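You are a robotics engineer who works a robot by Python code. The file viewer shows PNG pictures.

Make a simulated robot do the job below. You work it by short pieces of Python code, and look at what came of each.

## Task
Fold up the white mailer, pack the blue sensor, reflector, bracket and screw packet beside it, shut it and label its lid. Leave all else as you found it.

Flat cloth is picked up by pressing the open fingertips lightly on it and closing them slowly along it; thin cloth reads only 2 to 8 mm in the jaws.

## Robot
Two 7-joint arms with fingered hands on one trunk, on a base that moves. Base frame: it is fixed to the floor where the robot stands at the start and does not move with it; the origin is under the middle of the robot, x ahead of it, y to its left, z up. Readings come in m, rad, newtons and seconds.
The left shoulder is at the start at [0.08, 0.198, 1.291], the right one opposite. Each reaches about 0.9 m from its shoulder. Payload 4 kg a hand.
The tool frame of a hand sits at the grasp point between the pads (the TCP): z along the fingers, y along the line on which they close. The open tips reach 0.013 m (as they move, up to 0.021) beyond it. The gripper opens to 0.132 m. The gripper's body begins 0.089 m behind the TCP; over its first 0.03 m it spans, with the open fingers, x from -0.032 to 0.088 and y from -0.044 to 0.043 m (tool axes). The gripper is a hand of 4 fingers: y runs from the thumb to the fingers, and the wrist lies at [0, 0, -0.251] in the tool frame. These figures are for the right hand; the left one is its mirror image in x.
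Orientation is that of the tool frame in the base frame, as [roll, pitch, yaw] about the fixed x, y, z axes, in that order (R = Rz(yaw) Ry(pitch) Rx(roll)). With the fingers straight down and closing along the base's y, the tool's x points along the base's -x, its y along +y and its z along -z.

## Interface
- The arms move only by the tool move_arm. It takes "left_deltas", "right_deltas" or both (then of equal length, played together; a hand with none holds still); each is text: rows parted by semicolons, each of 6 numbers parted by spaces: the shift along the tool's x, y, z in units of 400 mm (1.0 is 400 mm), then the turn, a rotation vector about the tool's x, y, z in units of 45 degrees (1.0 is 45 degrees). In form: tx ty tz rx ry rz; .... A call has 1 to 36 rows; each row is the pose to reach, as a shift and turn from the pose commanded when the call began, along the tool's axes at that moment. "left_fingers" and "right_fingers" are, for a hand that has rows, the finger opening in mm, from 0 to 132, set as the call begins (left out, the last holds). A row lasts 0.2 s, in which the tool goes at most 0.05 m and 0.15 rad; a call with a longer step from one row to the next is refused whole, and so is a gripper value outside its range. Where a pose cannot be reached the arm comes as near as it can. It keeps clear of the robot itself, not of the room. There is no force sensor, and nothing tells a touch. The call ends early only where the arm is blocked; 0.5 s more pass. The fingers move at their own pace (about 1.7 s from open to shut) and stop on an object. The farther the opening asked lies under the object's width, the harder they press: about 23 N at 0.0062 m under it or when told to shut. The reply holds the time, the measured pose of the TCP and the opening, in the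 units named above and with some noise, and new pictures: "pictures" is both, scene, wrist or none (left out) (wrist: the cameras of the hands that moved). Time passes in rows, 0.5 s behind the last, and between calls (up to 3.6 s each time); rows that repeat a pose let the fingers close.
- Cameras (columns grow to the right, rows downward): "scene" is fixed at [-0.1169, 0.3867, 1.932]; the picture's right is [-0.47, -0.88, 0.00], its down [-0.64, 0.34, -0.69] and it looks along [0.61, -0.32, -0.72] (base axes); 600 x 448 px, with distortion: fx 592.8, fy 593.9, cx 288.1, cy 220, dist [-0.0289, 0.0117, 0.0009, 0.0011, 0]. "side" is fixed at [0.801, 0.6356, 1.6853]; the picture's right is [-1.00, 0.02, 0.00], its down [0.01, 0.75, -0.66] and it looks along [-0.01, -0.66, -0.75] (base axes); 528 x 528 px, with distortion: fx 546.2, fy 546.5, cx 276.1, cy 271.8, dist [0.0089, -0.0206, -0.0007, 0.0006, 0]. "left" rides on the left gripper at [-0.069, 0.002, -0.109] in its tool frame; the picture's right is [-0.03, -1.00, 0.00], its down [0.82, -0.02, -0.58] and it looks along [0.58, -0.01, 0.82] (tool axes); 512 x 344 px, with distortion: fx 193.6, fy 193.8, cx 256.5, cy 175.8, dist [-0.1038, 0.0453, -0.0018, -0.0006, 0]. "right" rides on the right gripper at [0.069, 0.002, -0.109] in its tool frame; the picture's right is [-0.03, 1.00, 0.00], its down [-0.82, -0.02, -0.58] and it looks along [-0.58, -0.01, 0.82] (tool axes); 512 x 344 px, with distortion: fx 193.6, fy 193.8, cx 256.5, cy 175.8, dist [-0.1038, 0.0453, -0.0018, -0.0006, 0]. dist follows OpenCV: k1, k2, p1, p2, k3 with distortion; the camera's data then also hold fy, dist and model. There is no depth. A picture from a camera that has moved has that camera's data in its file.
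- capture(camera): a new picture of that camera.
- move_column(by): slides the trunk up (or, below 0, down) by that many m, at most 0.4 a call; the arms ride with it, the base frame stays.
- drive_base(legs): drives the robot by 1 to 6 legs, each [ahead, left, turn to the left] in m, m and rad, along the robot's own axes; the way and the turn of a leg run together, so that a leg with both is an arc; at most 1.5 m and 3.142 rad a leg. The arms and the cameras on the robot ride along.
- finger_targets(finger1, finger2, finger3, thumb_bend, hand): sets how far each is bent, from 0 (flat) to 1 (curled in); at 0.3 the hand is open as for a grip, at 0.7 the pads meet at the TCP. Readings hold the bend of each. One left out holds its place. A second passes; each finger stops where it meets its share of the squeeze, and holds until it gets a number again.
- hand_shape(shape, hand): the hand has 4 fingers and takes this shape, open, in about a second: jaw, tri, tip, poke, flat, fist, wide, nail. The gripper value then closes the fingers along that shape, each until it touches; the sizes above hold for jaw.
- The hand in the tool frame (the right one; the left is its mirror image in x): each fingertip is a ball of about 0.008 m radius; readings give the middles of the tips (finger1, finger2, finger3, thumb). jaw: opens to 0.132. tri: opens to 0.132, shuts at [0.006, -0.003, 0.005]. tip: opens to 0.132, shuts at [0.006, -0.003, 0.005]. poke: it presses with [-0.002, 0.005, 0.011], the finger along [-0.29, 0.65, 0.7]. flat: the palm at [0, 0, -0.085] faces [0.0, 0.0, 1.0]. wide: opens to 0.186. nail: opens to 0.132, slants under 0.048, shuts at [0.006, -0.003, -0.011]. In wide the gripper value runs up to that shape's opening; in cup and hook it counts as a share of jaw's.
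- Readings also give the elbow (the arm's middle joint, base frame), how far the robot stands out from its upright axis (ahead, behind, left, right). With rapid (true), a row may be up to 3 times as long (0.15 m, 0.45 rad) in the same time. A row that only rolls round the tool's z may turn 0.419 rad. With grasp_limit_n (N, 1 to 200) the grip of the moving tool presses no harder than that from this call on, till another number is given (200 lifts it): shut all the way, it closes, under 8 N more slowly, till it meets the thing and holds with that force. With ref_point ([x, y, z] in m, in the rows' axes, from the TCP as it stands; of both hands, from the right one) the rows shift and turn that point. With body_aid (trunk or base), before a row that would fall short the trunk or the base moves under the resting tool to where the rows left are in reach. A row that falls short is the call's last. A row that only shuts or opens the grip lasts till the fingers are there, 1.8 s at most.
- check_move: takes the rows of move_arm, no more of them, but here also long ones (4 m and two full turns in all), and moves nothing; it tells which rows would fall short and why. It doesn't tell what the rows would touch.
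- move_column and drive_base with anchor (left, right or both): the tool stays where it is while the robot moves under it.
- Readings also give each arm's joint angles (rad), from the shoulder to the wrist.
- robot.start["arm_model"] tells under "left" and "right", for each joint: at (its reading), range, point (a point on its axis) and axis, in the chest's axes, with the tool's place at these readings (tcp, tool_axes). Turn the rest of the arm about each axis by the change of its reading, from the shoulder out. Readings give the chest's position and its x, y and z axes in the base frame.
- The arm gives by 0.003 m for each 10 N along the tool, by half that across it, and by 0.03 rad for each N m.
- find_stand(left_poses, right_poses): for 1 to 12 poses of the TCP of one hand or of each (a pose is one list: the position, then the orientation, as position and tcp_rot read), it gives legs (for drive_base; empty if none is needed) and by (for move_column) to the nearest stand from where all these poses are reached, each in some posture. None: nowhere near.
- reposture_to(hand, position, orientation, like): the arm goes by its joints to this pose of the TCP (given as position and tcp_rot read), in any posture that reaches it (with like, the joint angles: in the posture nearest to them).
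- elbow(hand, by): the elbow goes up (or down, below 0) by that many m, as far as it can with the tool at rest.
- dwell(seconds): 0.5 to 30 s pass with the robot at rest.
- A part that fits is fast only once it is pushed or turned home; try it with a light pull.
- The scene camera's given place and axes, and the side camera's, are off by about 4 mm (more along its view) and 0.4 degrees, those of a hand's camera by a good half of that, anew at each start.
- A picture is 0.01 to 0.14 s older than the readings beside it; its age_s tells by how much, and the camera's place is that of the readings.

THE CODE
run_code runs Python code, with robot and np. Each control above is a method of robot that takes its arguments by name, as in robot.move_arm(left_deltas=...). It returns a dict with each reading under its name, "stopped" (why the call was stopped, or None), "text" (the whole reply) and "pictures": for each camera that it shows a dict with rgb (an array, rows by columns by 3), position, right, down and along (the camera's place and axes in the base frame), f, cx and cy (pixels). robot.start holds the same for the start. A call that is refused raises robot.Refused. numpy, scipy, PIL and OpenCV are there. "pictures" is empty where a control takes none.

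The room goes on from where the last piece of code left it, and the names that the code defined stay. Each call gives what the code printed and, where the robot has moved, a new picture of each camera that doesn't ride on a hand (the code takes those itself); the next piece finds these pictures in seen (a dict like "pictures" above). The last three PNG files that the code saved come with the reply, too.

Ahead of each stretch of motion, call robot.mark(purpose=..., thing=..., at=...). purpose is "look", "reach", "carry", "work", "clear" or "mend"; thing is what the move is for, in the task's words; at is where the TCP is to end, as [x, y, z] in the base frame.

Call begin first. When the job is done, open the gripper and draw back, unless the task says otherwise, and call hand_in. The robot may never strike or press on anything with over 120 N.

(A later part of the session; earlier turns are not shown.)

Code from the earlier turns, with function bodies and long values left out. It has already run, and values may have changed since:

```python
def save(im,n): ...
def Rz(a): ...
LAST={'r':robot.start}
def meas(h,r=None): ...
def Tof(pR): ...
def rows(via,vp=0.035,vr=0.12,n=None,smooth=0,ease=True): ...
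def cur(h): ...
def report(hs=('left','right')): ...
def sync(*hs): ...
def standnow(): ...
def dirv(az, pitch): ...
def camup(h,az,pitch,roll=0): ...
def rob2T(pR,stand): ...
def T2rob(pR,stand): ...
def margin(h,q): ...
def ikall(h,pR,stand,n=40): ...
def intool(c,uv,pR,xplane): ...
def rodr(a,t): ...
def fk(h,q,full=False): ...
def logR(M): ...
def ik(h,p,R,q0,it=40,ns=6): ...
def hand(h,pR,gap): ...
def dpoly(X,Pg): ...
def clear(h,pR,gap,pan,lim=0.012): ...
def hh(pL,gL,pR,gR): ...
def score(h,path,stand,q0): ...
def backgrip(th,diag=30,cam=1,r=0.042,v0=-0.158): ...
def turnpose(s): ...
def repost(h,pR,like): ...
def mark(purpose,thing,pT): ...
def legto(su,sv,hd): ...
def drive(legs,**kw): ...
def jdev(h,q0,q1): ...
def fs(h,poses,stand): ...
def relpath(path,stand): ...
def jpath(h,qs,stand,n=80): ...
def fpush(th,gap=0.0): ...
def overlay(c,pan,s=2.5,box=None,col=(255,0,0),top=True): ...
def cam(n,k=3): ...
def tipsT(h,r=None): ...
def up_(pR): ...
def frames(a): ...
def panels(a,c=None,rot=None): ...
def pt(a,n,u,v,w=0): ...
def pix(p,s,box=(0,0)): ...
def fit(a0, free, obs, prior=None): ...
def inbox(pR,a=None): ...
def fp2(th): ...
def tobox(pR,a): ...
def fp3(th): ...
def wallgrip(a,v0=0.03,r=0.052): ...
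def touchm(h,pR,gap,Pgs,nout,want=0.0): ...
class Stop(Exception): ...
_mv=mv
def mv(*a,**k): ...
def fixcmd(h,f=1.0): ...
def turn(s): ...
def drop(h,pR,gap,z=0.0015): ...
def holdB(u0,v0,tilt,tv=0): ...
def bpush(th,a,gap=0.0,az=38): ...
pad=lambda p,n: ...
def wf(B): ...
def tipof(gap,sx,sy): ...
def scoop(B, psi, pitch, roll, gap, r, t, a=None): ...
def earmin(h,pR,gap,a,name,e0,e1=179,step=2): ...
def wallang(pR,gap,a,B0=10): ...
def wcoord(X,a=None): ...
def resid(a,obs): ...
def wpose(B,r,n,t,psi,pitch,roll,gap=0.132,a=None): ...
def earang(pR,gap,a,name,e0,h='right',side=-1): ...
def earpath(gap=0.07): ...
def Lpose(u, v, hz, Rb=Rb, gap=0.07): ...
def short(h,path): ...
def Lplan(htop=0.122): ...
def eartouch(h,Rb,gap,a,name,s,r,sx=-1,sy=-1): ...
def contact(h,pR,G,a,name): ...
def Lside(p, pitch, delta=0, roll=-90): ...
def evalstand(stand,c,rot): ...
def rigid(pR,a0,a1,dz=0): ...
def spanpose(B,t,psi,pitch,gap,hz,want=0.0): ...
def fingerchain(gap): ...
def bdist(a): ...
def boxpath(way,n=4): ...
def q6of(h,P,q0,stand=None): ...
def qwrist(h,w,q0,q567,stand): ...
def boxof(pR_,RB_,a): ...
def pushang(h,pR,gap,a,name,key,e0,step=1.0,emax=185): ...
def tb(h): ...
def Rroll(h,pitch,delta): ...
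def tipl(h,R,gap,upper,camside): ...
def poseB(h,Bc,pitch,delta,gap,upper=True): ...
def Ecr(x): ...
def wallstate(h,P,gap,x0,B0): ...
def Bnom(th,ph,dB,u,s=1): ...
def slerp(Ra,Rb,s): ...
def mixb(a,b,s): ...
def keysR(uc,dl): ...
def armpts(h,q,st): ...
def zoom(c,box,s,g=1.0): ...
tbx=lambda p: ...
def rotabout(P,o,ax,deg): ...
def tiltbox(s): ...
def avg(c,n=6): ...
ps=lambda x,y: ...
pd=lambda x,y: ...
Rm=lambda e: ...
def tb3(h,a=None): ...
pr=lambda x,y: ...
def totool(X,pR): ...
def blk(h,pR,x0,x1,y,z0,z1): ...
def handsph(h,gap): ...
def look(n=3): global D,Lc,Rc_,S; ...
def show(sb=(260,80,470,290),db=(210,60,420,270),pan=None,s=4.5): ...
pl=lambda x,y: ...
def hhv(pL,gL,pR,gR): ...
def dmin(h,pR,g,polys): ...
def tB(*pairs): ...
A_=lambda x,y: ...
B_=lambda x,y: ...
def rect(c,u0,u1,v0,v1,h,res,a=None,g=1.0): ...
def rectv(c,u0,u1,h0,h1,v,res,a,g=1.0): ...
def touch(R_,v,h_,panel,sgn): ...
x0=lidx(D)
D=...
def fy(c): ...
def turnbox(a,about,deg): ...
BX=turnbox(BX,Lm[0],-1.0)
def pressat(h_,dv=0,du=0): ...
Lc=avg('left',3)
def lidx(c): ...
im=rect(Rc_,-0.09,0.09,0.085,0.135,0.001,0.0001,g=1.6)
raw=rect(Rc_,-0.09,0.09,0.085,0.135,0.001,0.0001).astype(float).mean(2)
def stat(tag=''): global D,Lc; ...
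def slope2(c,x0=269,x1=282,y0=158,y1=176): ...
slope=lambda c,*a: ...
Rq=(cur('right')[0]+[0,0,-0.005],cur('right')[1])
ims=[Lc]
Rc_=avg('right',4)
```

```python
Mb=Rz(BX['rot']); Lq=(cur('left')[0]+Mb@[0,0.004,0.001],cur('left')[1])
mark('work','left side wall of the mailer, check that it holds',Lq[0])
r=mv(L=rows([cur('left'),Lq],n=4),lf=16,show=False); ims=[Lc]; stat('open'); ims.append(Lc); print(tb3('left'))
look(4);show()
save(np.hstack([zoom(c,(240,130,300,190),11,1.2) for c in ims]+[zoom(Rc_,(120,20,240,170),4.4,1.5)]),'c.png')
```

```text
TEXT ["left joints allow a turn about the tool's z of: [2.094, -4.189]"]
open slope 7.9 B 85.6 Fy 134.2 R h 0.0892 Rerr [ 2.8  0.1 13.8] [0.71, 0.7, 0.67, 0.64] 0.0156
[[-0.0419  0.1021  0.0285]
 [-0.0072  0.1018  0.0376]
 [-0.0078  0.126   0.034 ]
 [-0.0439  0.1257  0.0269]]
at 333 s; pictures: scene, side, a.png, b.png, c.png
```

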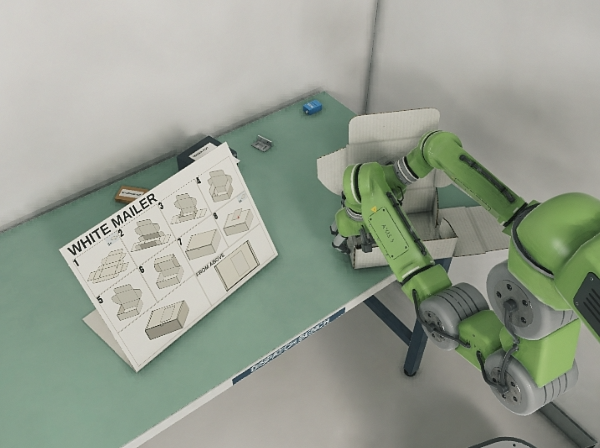

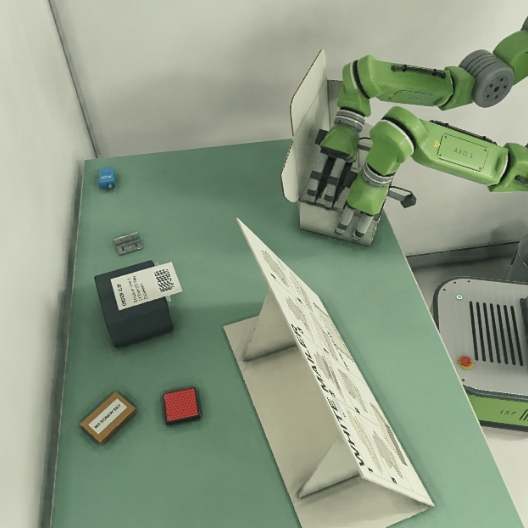

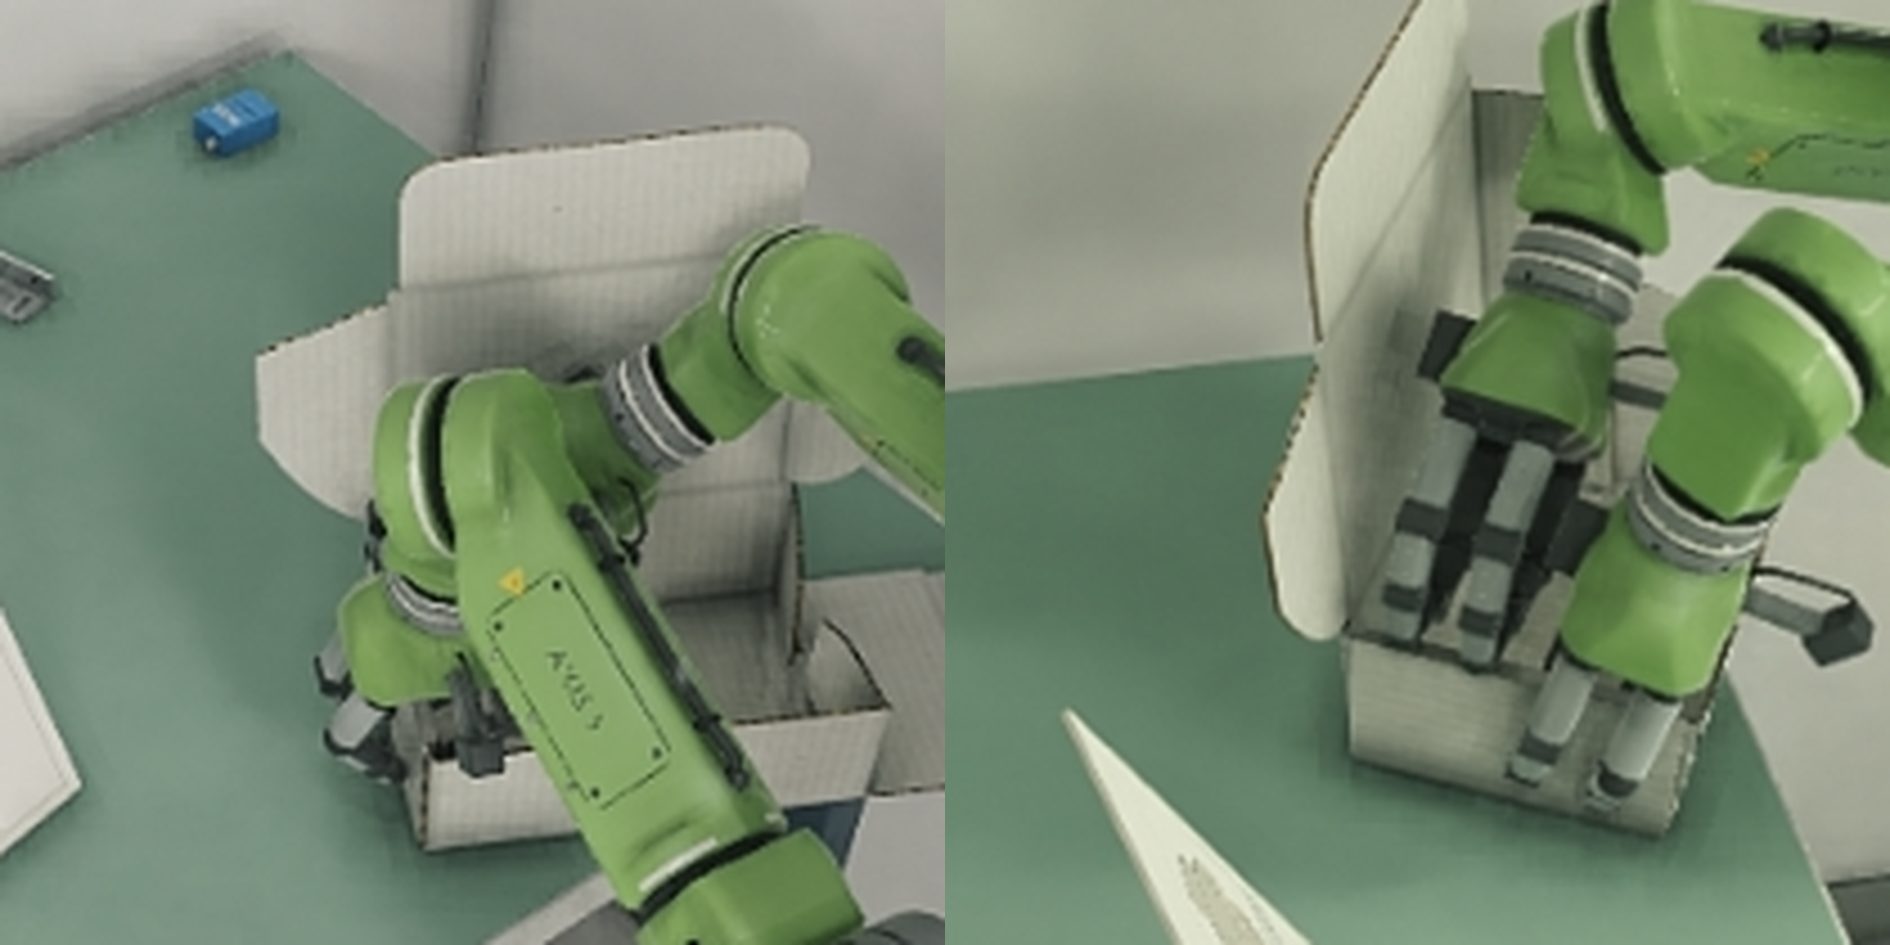

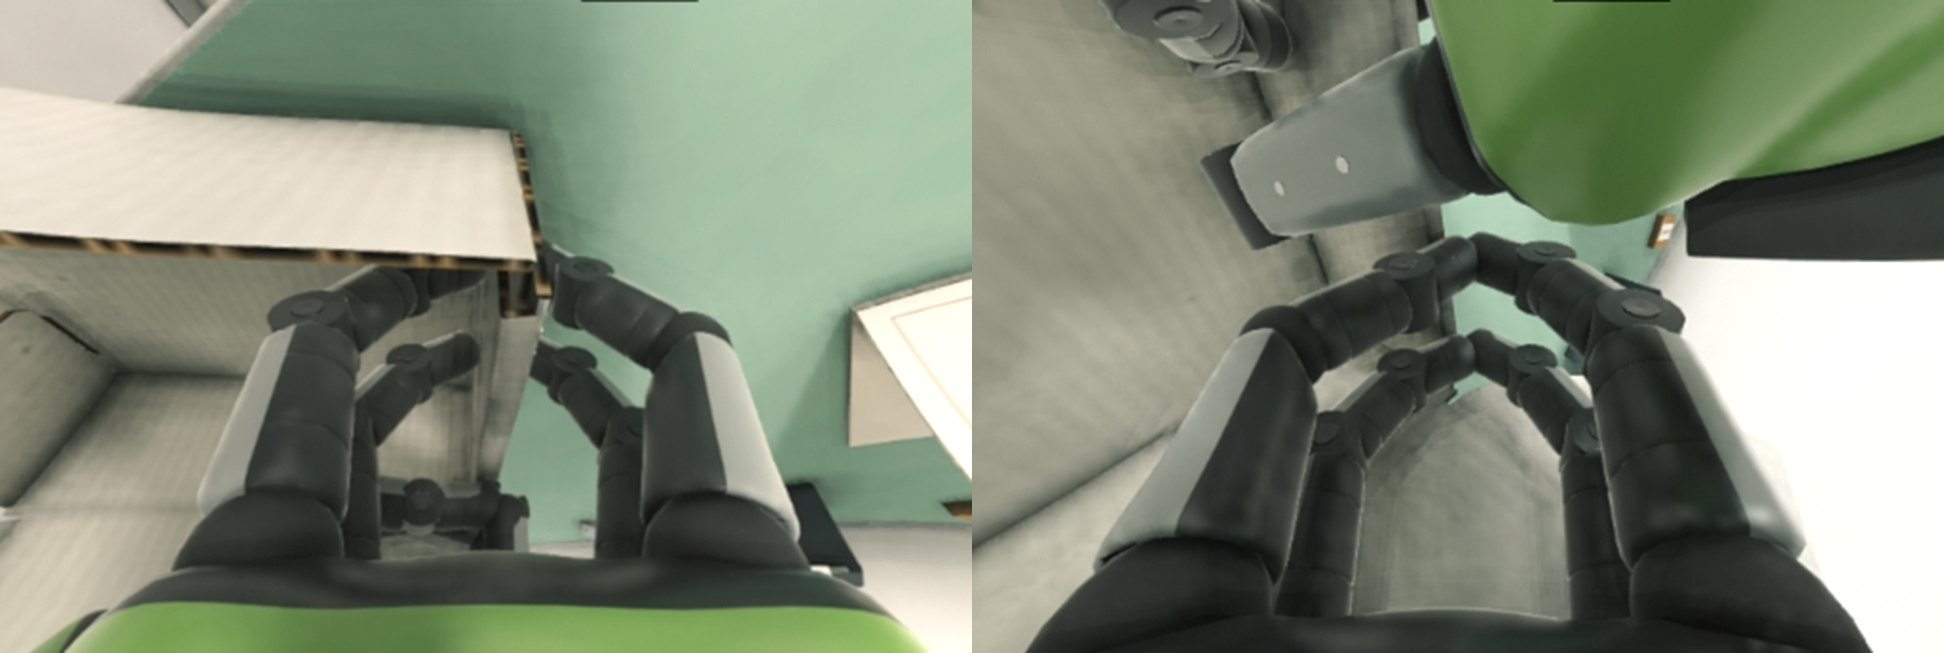

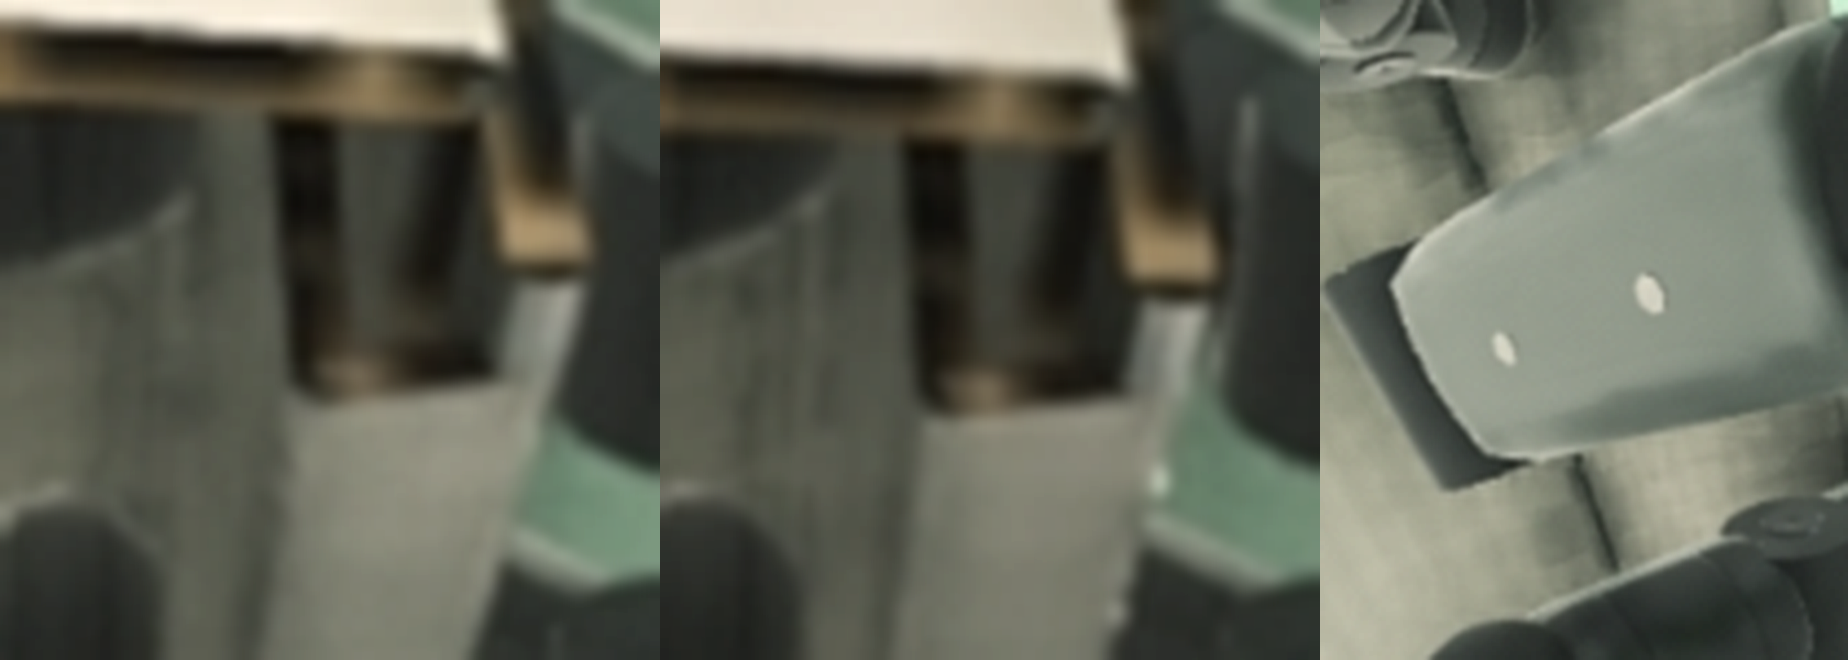

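```python
r=mv(L=[cur('left')]*3,lf=28,show=False); ims=[Lc]; Rc_p=Rc_; stat('open'); ims.append(Lc); print(tb3('left'))
look(4);show()
save(np.hstack([zoom(c,(240,130,300,190),9,1.2) for c in ims]+[zoom(c,(120,20,240,170),3.6,1.5) for c in (Rc_p,Rc_)]),'c.png')
```

```text
TEXT ["left joints allow a turn about the tool's z of: [2.094, -4.189]"]
open slope 9.6 B 85.6 Fy 134.5 R h 0.0891 Rerr [ 2.9 -0.1 13.7] [0.61, 0.61, 0.62, 0.62] 0.028
[[-0.0415  0.0897  0.0279]
 [-0.0066  0.0916  0.0367]
 [-0.0088  0.1357  0.0354]
 [-0.0445  0.1335  0.0256]]
at 334 s; pictures: scene, side, a.png, b.png, c.png
```

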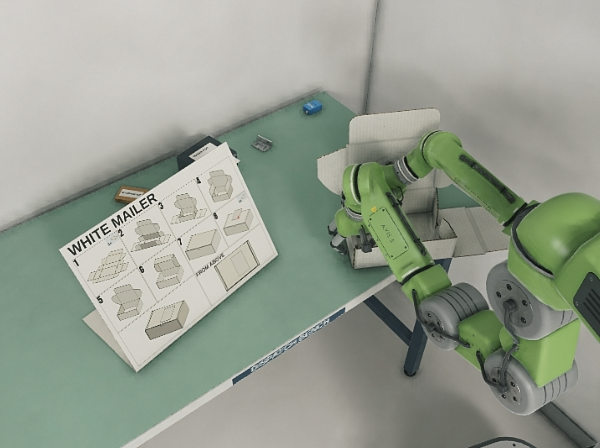

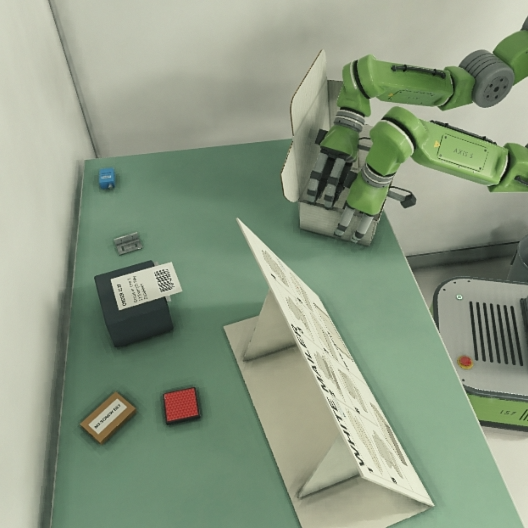

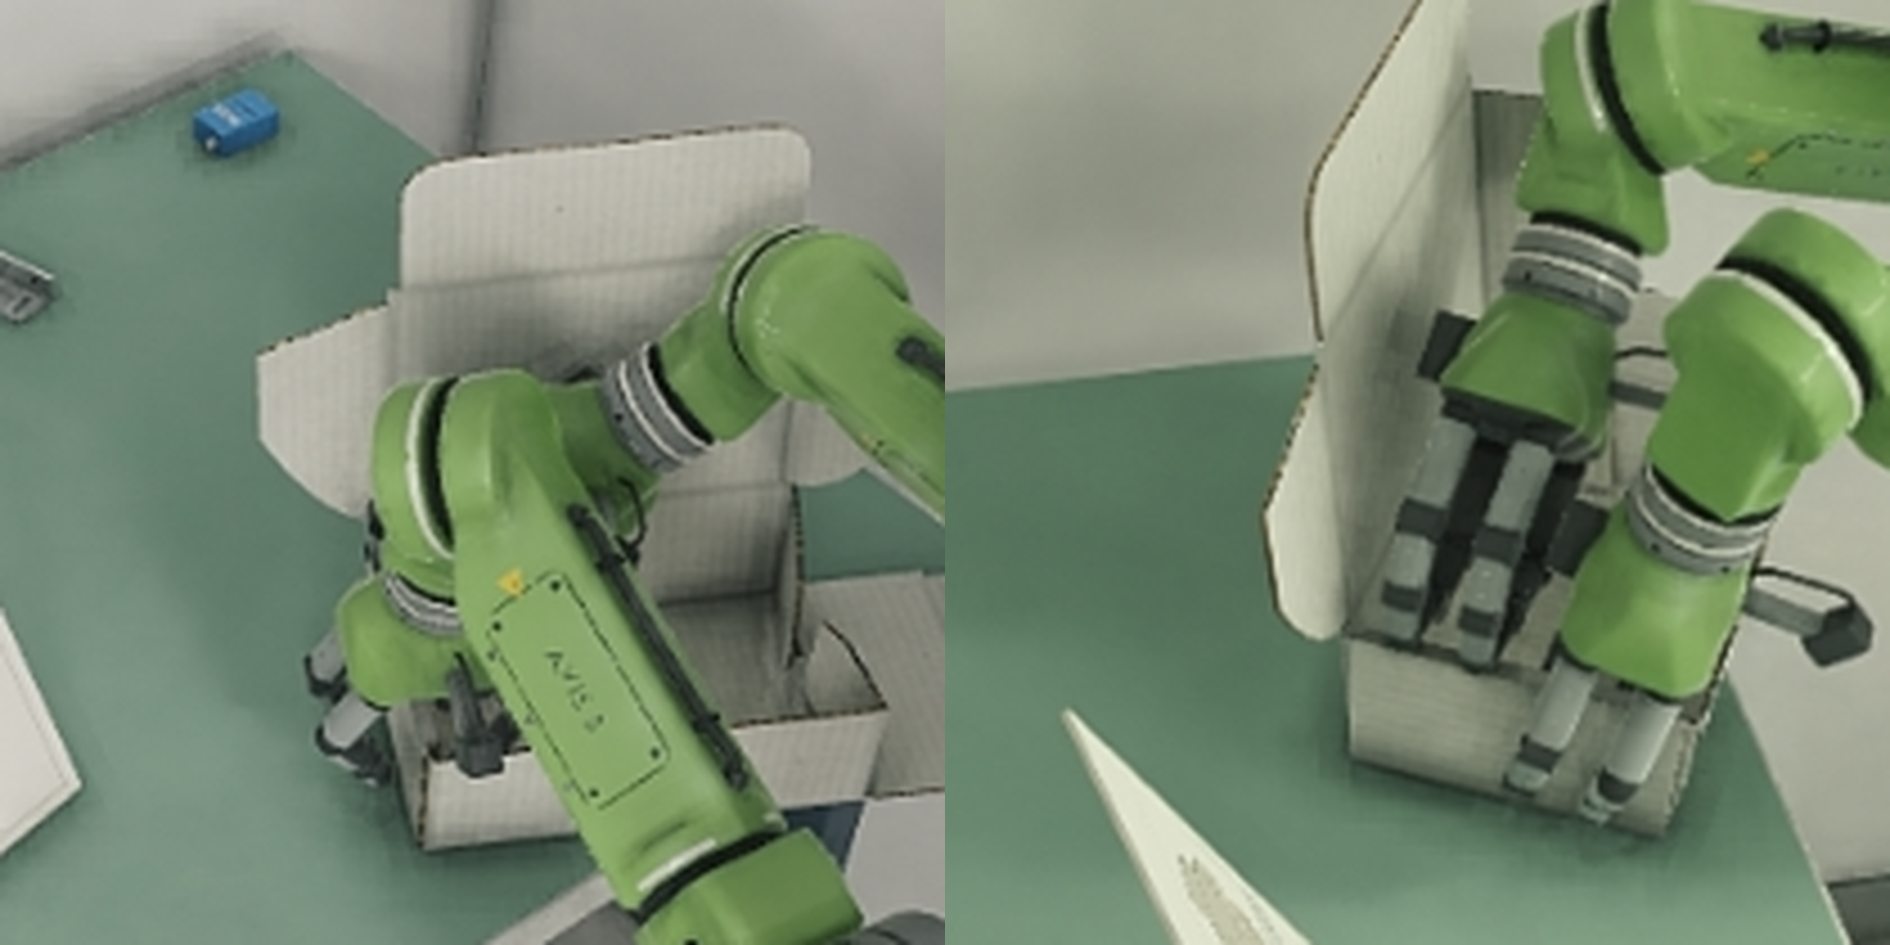

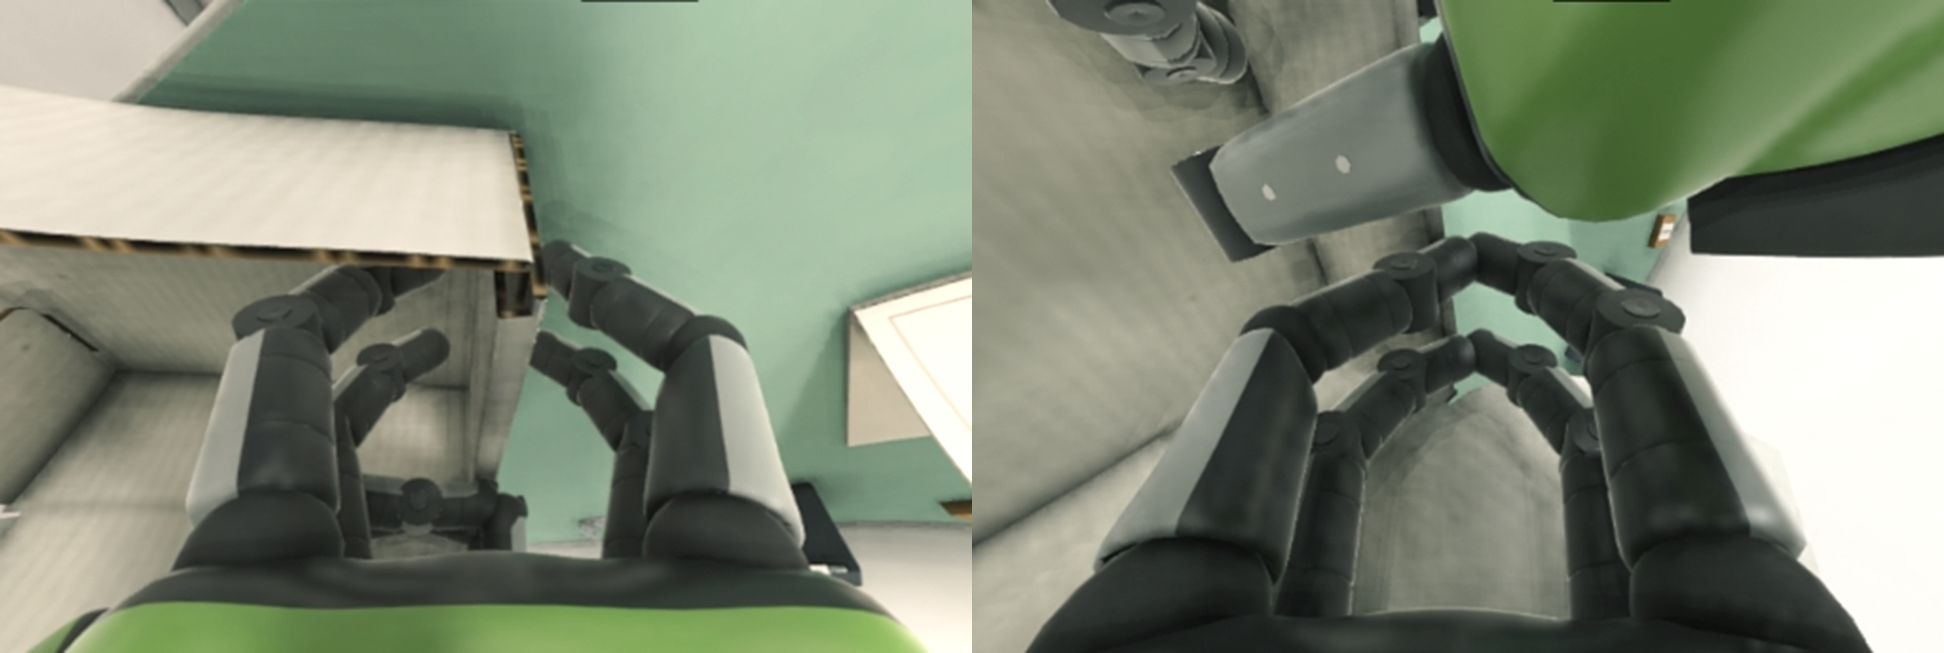

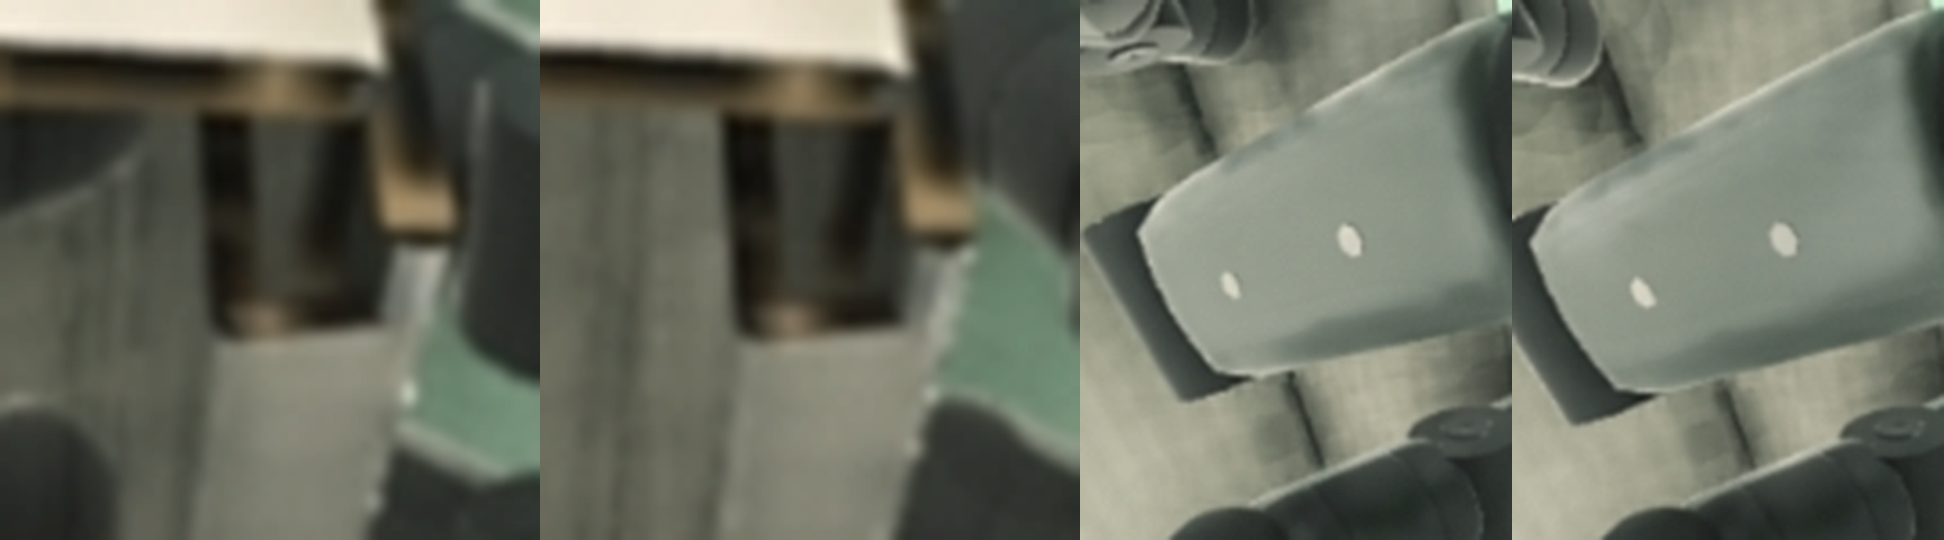

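```python
import inspect
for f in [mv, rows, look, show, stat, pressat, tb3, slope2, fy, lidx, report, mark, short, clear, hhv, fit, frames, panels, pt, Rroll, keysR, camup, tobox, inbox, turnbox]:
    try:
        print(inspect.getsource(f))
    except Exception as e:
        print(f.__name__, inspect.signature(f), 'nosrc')
print(BX)
look(4); show()
```

```text
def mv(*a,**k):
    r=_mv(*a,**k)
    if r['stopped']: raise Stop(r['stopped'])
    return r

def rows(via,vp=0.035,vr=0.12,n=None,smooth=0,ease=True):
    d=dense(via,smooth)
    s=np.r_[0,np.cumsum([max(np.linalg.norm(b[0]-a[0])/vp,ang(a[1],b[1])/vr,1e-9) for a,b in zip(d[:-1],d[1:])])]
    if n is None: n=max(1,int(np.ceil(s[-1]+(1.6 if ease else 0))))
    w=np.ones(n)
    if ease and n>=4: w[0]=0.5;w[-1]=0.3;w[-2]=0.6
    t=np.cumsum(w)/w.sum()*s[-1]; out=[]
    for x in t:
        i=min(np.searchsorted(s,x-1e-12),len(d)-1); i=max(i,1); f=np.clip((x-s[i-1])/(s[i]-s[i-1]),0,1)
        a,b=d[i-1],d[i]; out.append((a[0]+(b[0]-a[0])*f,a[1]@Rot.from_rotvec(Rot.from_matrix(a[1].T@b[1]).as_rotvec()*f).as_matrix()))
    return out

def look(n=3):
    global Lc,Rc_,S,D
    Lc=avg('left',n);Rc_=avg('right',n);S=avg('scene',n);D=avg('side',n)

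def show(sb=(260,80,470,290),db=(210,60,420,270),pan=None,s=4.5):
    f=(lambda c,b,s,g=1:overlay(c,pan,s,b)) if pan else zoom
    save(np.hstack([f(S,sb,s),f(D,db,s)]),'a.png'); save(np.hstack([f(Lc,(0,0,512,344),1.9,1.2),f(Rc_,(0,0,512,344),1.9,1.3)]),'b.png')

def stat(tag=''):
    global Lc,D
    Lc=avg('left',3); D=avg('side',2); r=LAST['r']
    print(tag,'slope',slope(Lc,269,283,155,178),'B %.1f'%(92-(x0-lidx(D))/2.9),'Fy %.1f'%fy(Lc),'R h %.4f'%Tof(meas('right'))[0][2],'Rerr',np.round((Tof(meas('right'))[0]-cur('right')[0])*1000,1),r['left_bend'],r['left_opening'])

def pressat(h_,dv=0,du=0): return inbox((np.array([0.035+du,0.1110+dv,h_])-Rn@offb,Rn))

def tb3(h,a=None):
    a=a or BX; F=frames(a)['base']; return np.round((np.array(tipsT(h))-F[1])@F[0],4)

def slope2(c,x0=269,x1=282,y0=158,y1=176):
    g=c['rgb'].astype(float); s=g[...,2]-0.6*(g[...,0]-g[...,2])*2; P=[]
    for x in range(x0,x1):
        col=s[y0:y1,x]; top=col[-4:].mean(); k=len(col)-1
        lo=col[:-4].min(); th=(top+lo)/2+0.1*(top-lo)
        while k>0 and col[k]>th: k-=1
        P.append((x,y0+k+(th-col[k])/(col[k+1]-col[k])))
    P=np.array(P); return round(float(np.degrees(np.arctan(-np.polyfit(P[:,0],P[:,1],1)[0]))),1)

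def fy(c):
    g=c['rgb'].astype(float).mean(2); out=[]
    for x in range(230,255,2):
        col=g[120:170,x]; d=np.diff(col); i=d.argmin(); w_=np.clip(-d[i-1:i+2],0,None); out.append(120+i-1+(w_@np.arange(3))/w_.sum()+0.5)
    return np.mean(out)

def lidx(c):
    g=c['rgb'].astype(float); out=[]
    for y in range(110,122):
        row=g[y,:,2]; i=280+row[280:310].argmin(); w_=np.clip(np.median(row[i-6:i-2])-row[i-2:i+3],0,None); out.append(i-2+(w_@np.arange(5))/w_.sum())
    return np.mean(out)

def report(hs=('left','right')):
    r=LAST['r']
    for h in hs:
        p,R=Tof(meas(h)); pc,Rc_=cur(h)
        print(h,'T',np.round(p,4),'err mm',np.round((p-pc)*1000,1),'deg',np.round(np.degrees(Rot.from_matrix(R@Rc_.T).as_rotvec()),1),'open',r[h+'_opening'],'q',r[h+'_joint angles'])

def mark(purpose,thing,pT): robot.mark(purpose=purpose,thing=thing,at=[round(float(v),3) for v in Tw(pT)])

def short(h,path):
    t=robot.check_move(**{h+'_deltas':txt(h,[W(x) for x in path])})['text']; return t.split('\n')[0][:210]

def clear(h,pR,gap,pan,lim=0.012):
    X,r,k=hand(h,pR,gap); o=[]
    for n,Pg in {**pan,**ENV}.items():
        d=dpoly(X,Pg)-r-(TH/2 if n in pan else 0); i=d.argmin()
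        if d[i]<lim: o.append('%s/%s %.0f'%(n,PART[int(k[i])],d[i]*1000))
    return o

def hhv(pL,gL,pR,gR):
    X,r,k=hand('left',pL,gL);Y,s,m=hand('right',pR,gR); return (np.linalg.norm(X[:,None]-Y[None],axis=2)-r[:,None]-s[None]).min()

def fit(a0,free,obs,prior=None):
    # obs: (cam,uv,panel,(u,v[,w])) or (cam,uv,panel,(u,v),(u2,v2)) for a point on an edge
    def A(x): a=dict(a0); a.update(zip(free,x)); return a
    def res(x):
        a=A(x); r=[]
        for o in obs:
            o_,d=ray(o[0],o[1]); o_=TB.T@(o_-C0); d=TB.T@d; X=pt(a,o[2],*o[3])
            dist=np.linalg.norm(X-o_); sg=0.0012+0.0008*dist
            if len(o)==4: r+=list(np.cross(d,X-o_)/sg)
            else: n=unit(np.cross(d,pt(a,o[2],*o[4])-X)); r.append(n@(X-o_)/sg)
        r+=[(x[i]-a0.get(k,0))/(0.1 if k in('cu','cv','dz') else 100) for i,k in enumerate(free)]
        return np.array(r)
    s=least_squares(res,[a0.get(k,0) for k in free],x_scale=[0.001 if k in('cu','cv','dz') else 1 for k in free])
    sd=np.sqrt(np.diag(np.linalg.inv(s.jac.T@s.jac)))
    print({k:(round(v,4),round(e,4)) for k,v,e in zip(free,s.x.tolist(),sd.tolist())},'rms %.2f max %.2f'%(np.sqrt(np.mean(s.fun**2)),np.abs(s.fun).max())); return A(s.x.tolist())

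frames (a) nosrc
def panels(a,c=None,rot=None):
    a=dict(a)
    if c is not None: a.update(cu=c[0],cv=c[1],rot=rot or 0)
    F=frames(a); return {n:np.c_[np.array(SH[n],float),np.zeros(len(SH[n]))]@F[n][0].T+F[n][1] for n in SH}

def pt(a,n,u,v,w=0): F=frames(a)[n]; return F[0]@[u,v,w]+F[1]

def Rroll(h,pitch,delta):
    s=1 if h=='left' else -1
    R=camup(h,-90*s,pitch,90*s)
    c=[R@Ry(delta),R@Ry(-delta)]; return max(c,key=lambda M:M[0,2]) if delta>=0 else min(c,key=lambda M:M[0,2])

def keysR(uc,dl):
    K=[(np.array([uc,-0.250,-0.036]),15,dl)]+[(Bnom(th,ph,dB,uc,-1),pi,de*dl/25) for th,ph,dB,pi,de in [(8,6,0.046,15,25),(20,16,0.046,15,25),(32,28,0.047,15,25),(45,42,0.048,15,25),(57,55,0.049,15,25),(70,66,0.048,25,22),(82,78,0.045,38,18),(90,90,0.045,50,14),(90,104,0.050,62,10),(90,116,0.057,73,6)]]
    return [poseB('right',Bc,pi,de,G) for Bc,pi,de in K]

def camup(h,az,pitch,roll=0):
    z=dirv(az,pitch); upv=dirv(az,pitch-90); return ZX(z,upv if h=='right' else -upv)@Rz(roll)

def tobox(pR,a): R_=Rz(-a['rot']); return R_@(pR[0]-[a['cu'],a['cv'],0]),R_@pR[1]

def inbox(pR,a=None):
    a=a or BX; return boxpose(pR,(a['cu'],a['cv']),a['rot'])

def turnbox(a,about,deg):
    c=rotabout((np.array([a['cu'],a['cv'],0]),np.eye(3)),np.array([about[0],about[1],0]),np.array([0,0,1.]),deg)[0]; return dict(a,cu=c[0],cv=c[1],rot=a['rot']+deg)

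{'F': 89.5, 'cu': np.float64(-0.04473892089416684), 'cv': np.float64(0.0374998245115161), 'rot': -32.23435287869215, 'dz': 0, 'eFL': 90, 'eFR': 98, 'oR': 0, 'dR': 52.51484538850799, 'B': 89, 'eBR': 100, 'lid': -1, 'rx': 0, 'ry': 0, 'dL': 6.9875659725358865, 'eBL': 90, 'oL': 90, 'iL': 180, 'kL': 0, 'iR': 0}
at 334 s; pictures: a.png, b.png
```

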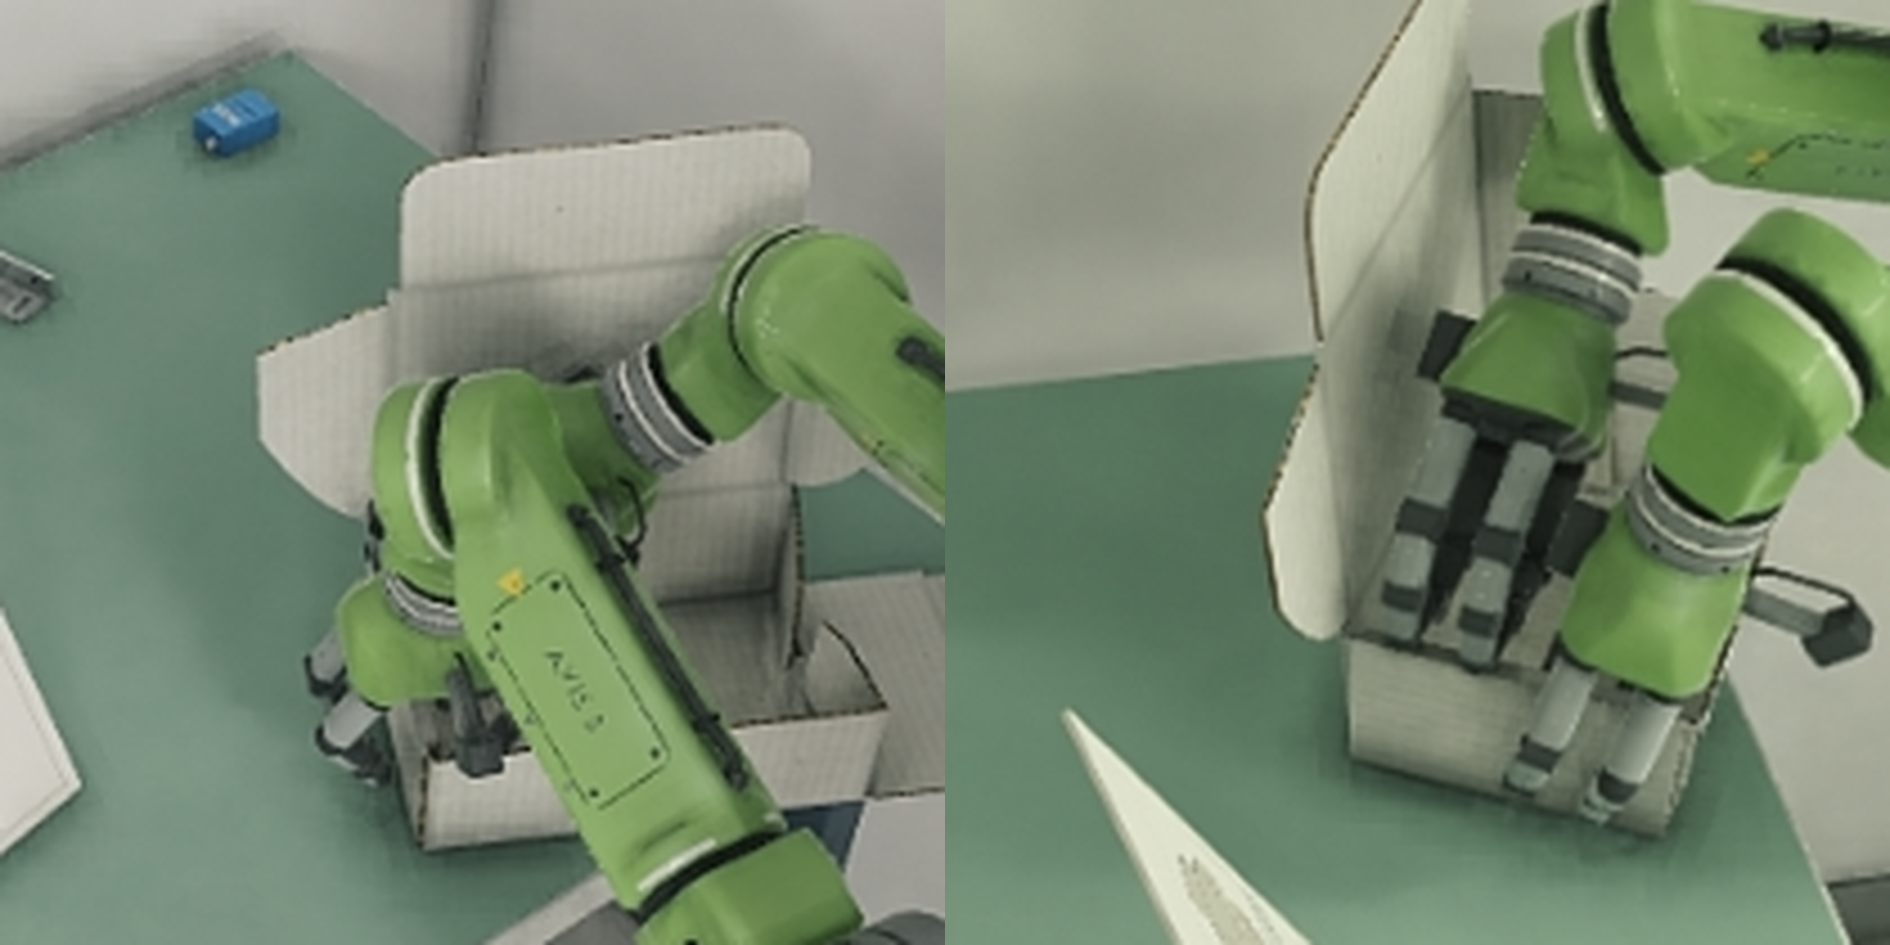

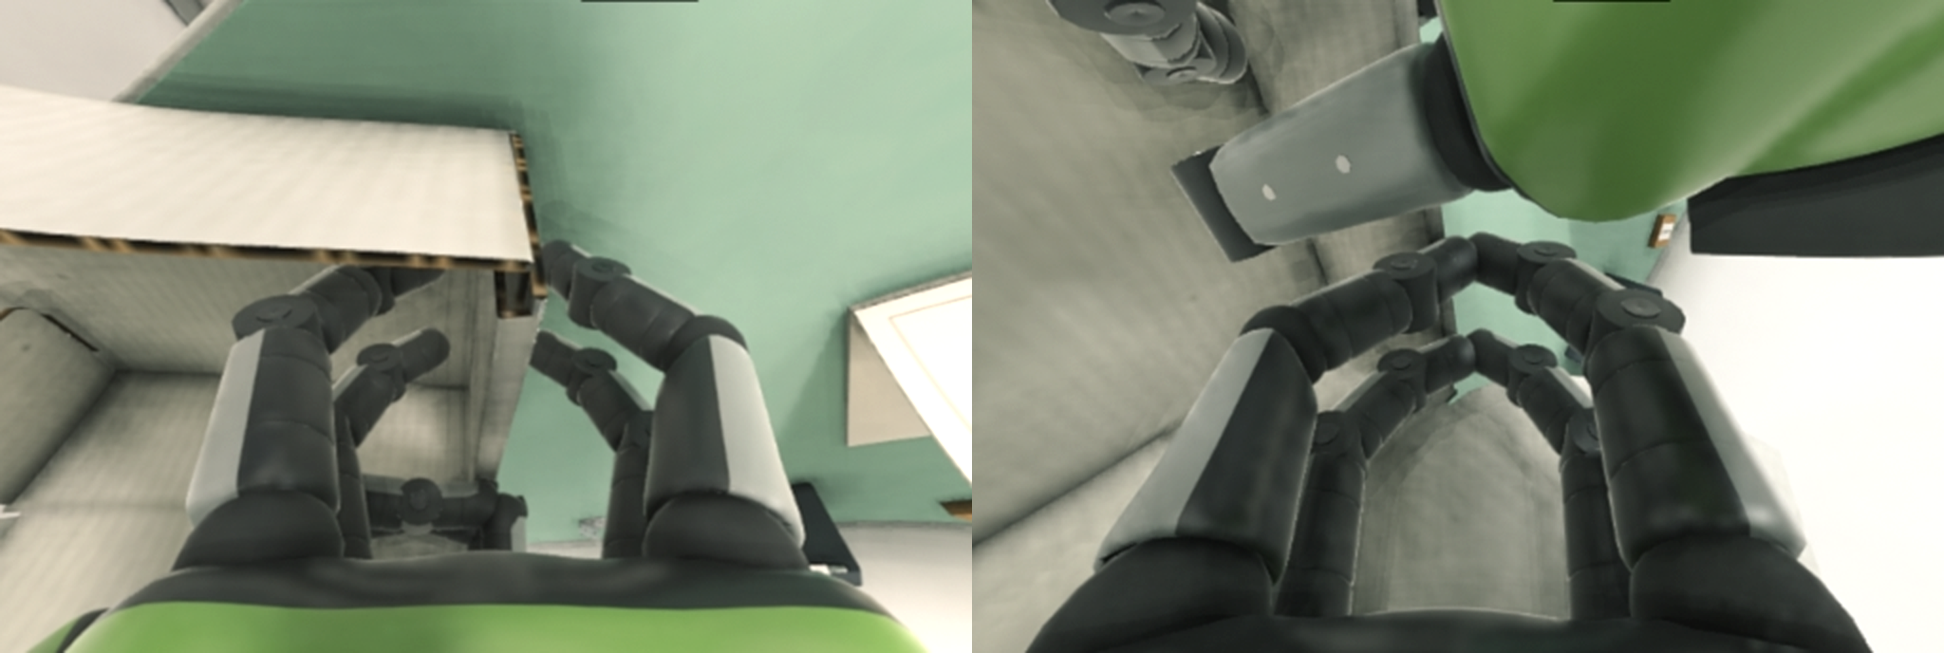

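```python
print(LAST['r']['text'][:1500])
print(tobox(cur('right'),BX)[0], tb3('right'), tb3('left'))
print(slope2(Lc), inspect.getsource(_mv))
Lpre=Lc
save(zoom(Lc,(215,110,315,270),6,1.2),'c.png')
```

```text
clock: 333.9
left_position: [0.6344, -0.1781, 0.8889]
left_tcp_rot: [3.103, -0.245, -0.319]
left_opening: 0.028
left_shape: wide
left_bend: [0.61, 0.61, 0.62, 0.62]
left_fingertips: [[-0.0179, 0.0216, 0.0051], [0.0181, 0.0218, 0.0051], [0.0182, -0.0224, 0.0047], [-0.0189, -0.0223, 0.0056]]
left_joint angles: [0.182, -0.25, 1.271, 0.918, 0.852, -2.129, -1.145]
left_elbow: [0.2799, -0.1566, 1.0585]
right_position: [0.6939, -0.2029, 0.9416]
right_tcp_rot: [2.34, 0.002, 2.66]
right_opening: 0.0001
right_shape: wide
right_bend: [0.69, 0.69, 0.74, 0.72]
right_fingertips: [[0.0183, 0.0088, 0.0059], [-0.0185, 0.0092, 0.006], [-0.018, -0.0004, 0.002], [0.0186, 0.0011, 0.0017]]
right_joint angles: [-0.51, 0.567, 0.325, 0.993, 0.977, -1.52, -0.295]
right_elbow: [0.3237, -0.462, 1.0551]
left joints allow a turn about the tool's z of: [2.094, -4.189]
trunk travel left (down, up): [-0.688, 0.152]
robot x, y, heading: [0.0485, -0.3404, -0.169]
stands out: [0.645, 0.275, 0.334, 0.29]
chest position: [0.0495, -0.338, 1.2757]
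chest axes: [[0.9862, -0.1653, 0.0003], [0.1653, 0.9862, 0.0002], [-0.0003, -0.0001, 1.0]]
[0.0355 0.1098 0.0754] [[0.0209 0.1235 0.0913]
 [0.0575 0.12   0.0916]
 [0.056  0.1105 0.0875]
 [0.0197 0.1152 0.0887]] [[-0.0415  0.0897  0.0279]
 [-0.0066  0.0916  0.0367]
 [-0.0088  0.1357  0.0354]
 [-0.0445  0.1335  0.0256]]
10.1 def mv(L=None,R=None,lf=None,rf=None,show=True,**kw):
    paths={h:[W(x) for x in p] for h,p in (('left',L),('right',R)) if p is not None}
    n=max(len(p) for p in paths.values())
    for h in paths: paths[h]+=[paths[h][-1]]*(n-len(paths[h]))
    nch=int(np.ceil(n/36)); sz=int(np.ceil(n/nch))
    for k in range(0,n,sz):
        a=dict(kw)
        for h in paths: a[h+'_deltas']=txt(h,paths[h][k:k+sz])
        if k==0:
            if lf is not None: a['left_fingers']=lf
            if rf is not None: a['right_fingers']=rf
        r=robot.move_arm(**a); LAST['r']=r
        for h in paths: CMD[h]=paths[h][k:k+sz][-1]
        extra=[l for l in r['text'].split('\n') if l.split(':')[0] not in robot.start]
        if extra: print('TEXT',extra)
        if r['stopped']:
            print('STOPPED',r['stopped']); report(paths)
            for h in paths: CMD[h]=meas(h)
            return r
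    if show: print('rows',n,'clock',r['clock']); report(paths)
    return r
at 334 s; pictures: c.png
```

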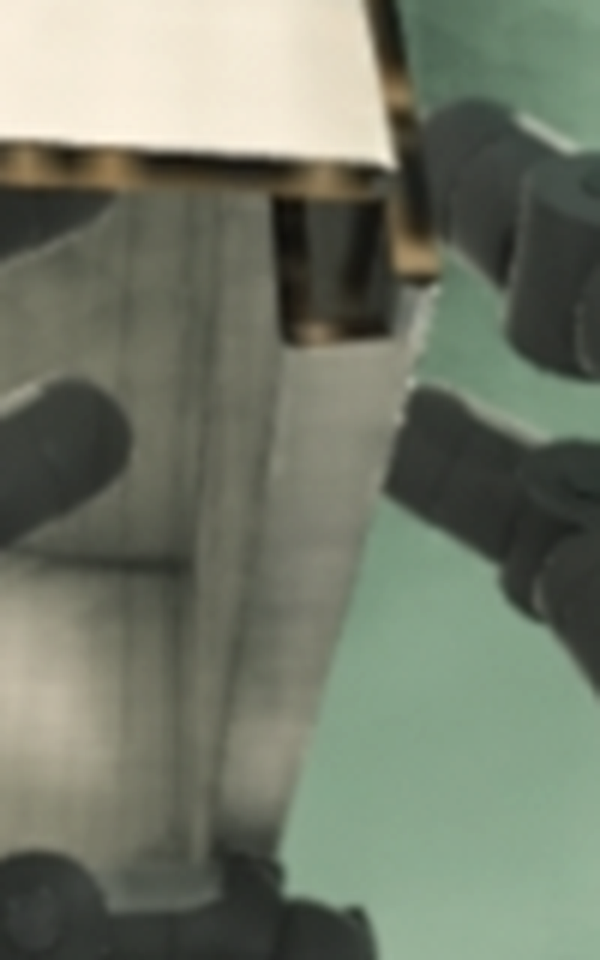

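```python
mark('work','left side wall of the white mailer',cur('left')[0])
r=mv(L=[cur('left')]*5,lf=0,grasp_limit_n=13)
print(r['left_opening'],tb3('left'),tb3('right'))
Lc=avg('left',4); print(slope2(Lc), fy(Lc))
save(np.hstack([zoom(Lpre,(215,110,315,270),6,1.2),zoom(Lc,(215,110,315,270),6,1.2)]),'c.png')
```

```text
TEXT ["left joints allow a turn about the tool's z of: [2.094, -4.189]"]
rows 5 clock 335.9
left T [-0.0068  0.1467  0.0359] err mm [-0.1  1.1  0. ] deg [-0.2 -0.1  0.1] open 0.0059 q [0.182, -0.25, 1.271, 0.92, 0.852, -2.129, -1.147]
0.0059 [[-0.0423  0.1041  0.0267]
 [-0.0071  0.105   0.0356]
 [-0.0077  0.1243  0.0344]
 [-0.044   0.1236  0.026 ]] [[0.0201 0.1239 0.091 ]
 [0.0567 0.1204 0.0913]
 [0.0552 0.111  0.0872]
 [0.0189 0.1156 0.0884]]
26.3 135.90603375546632
at 336 s; pictures: scene, side, c.png
```

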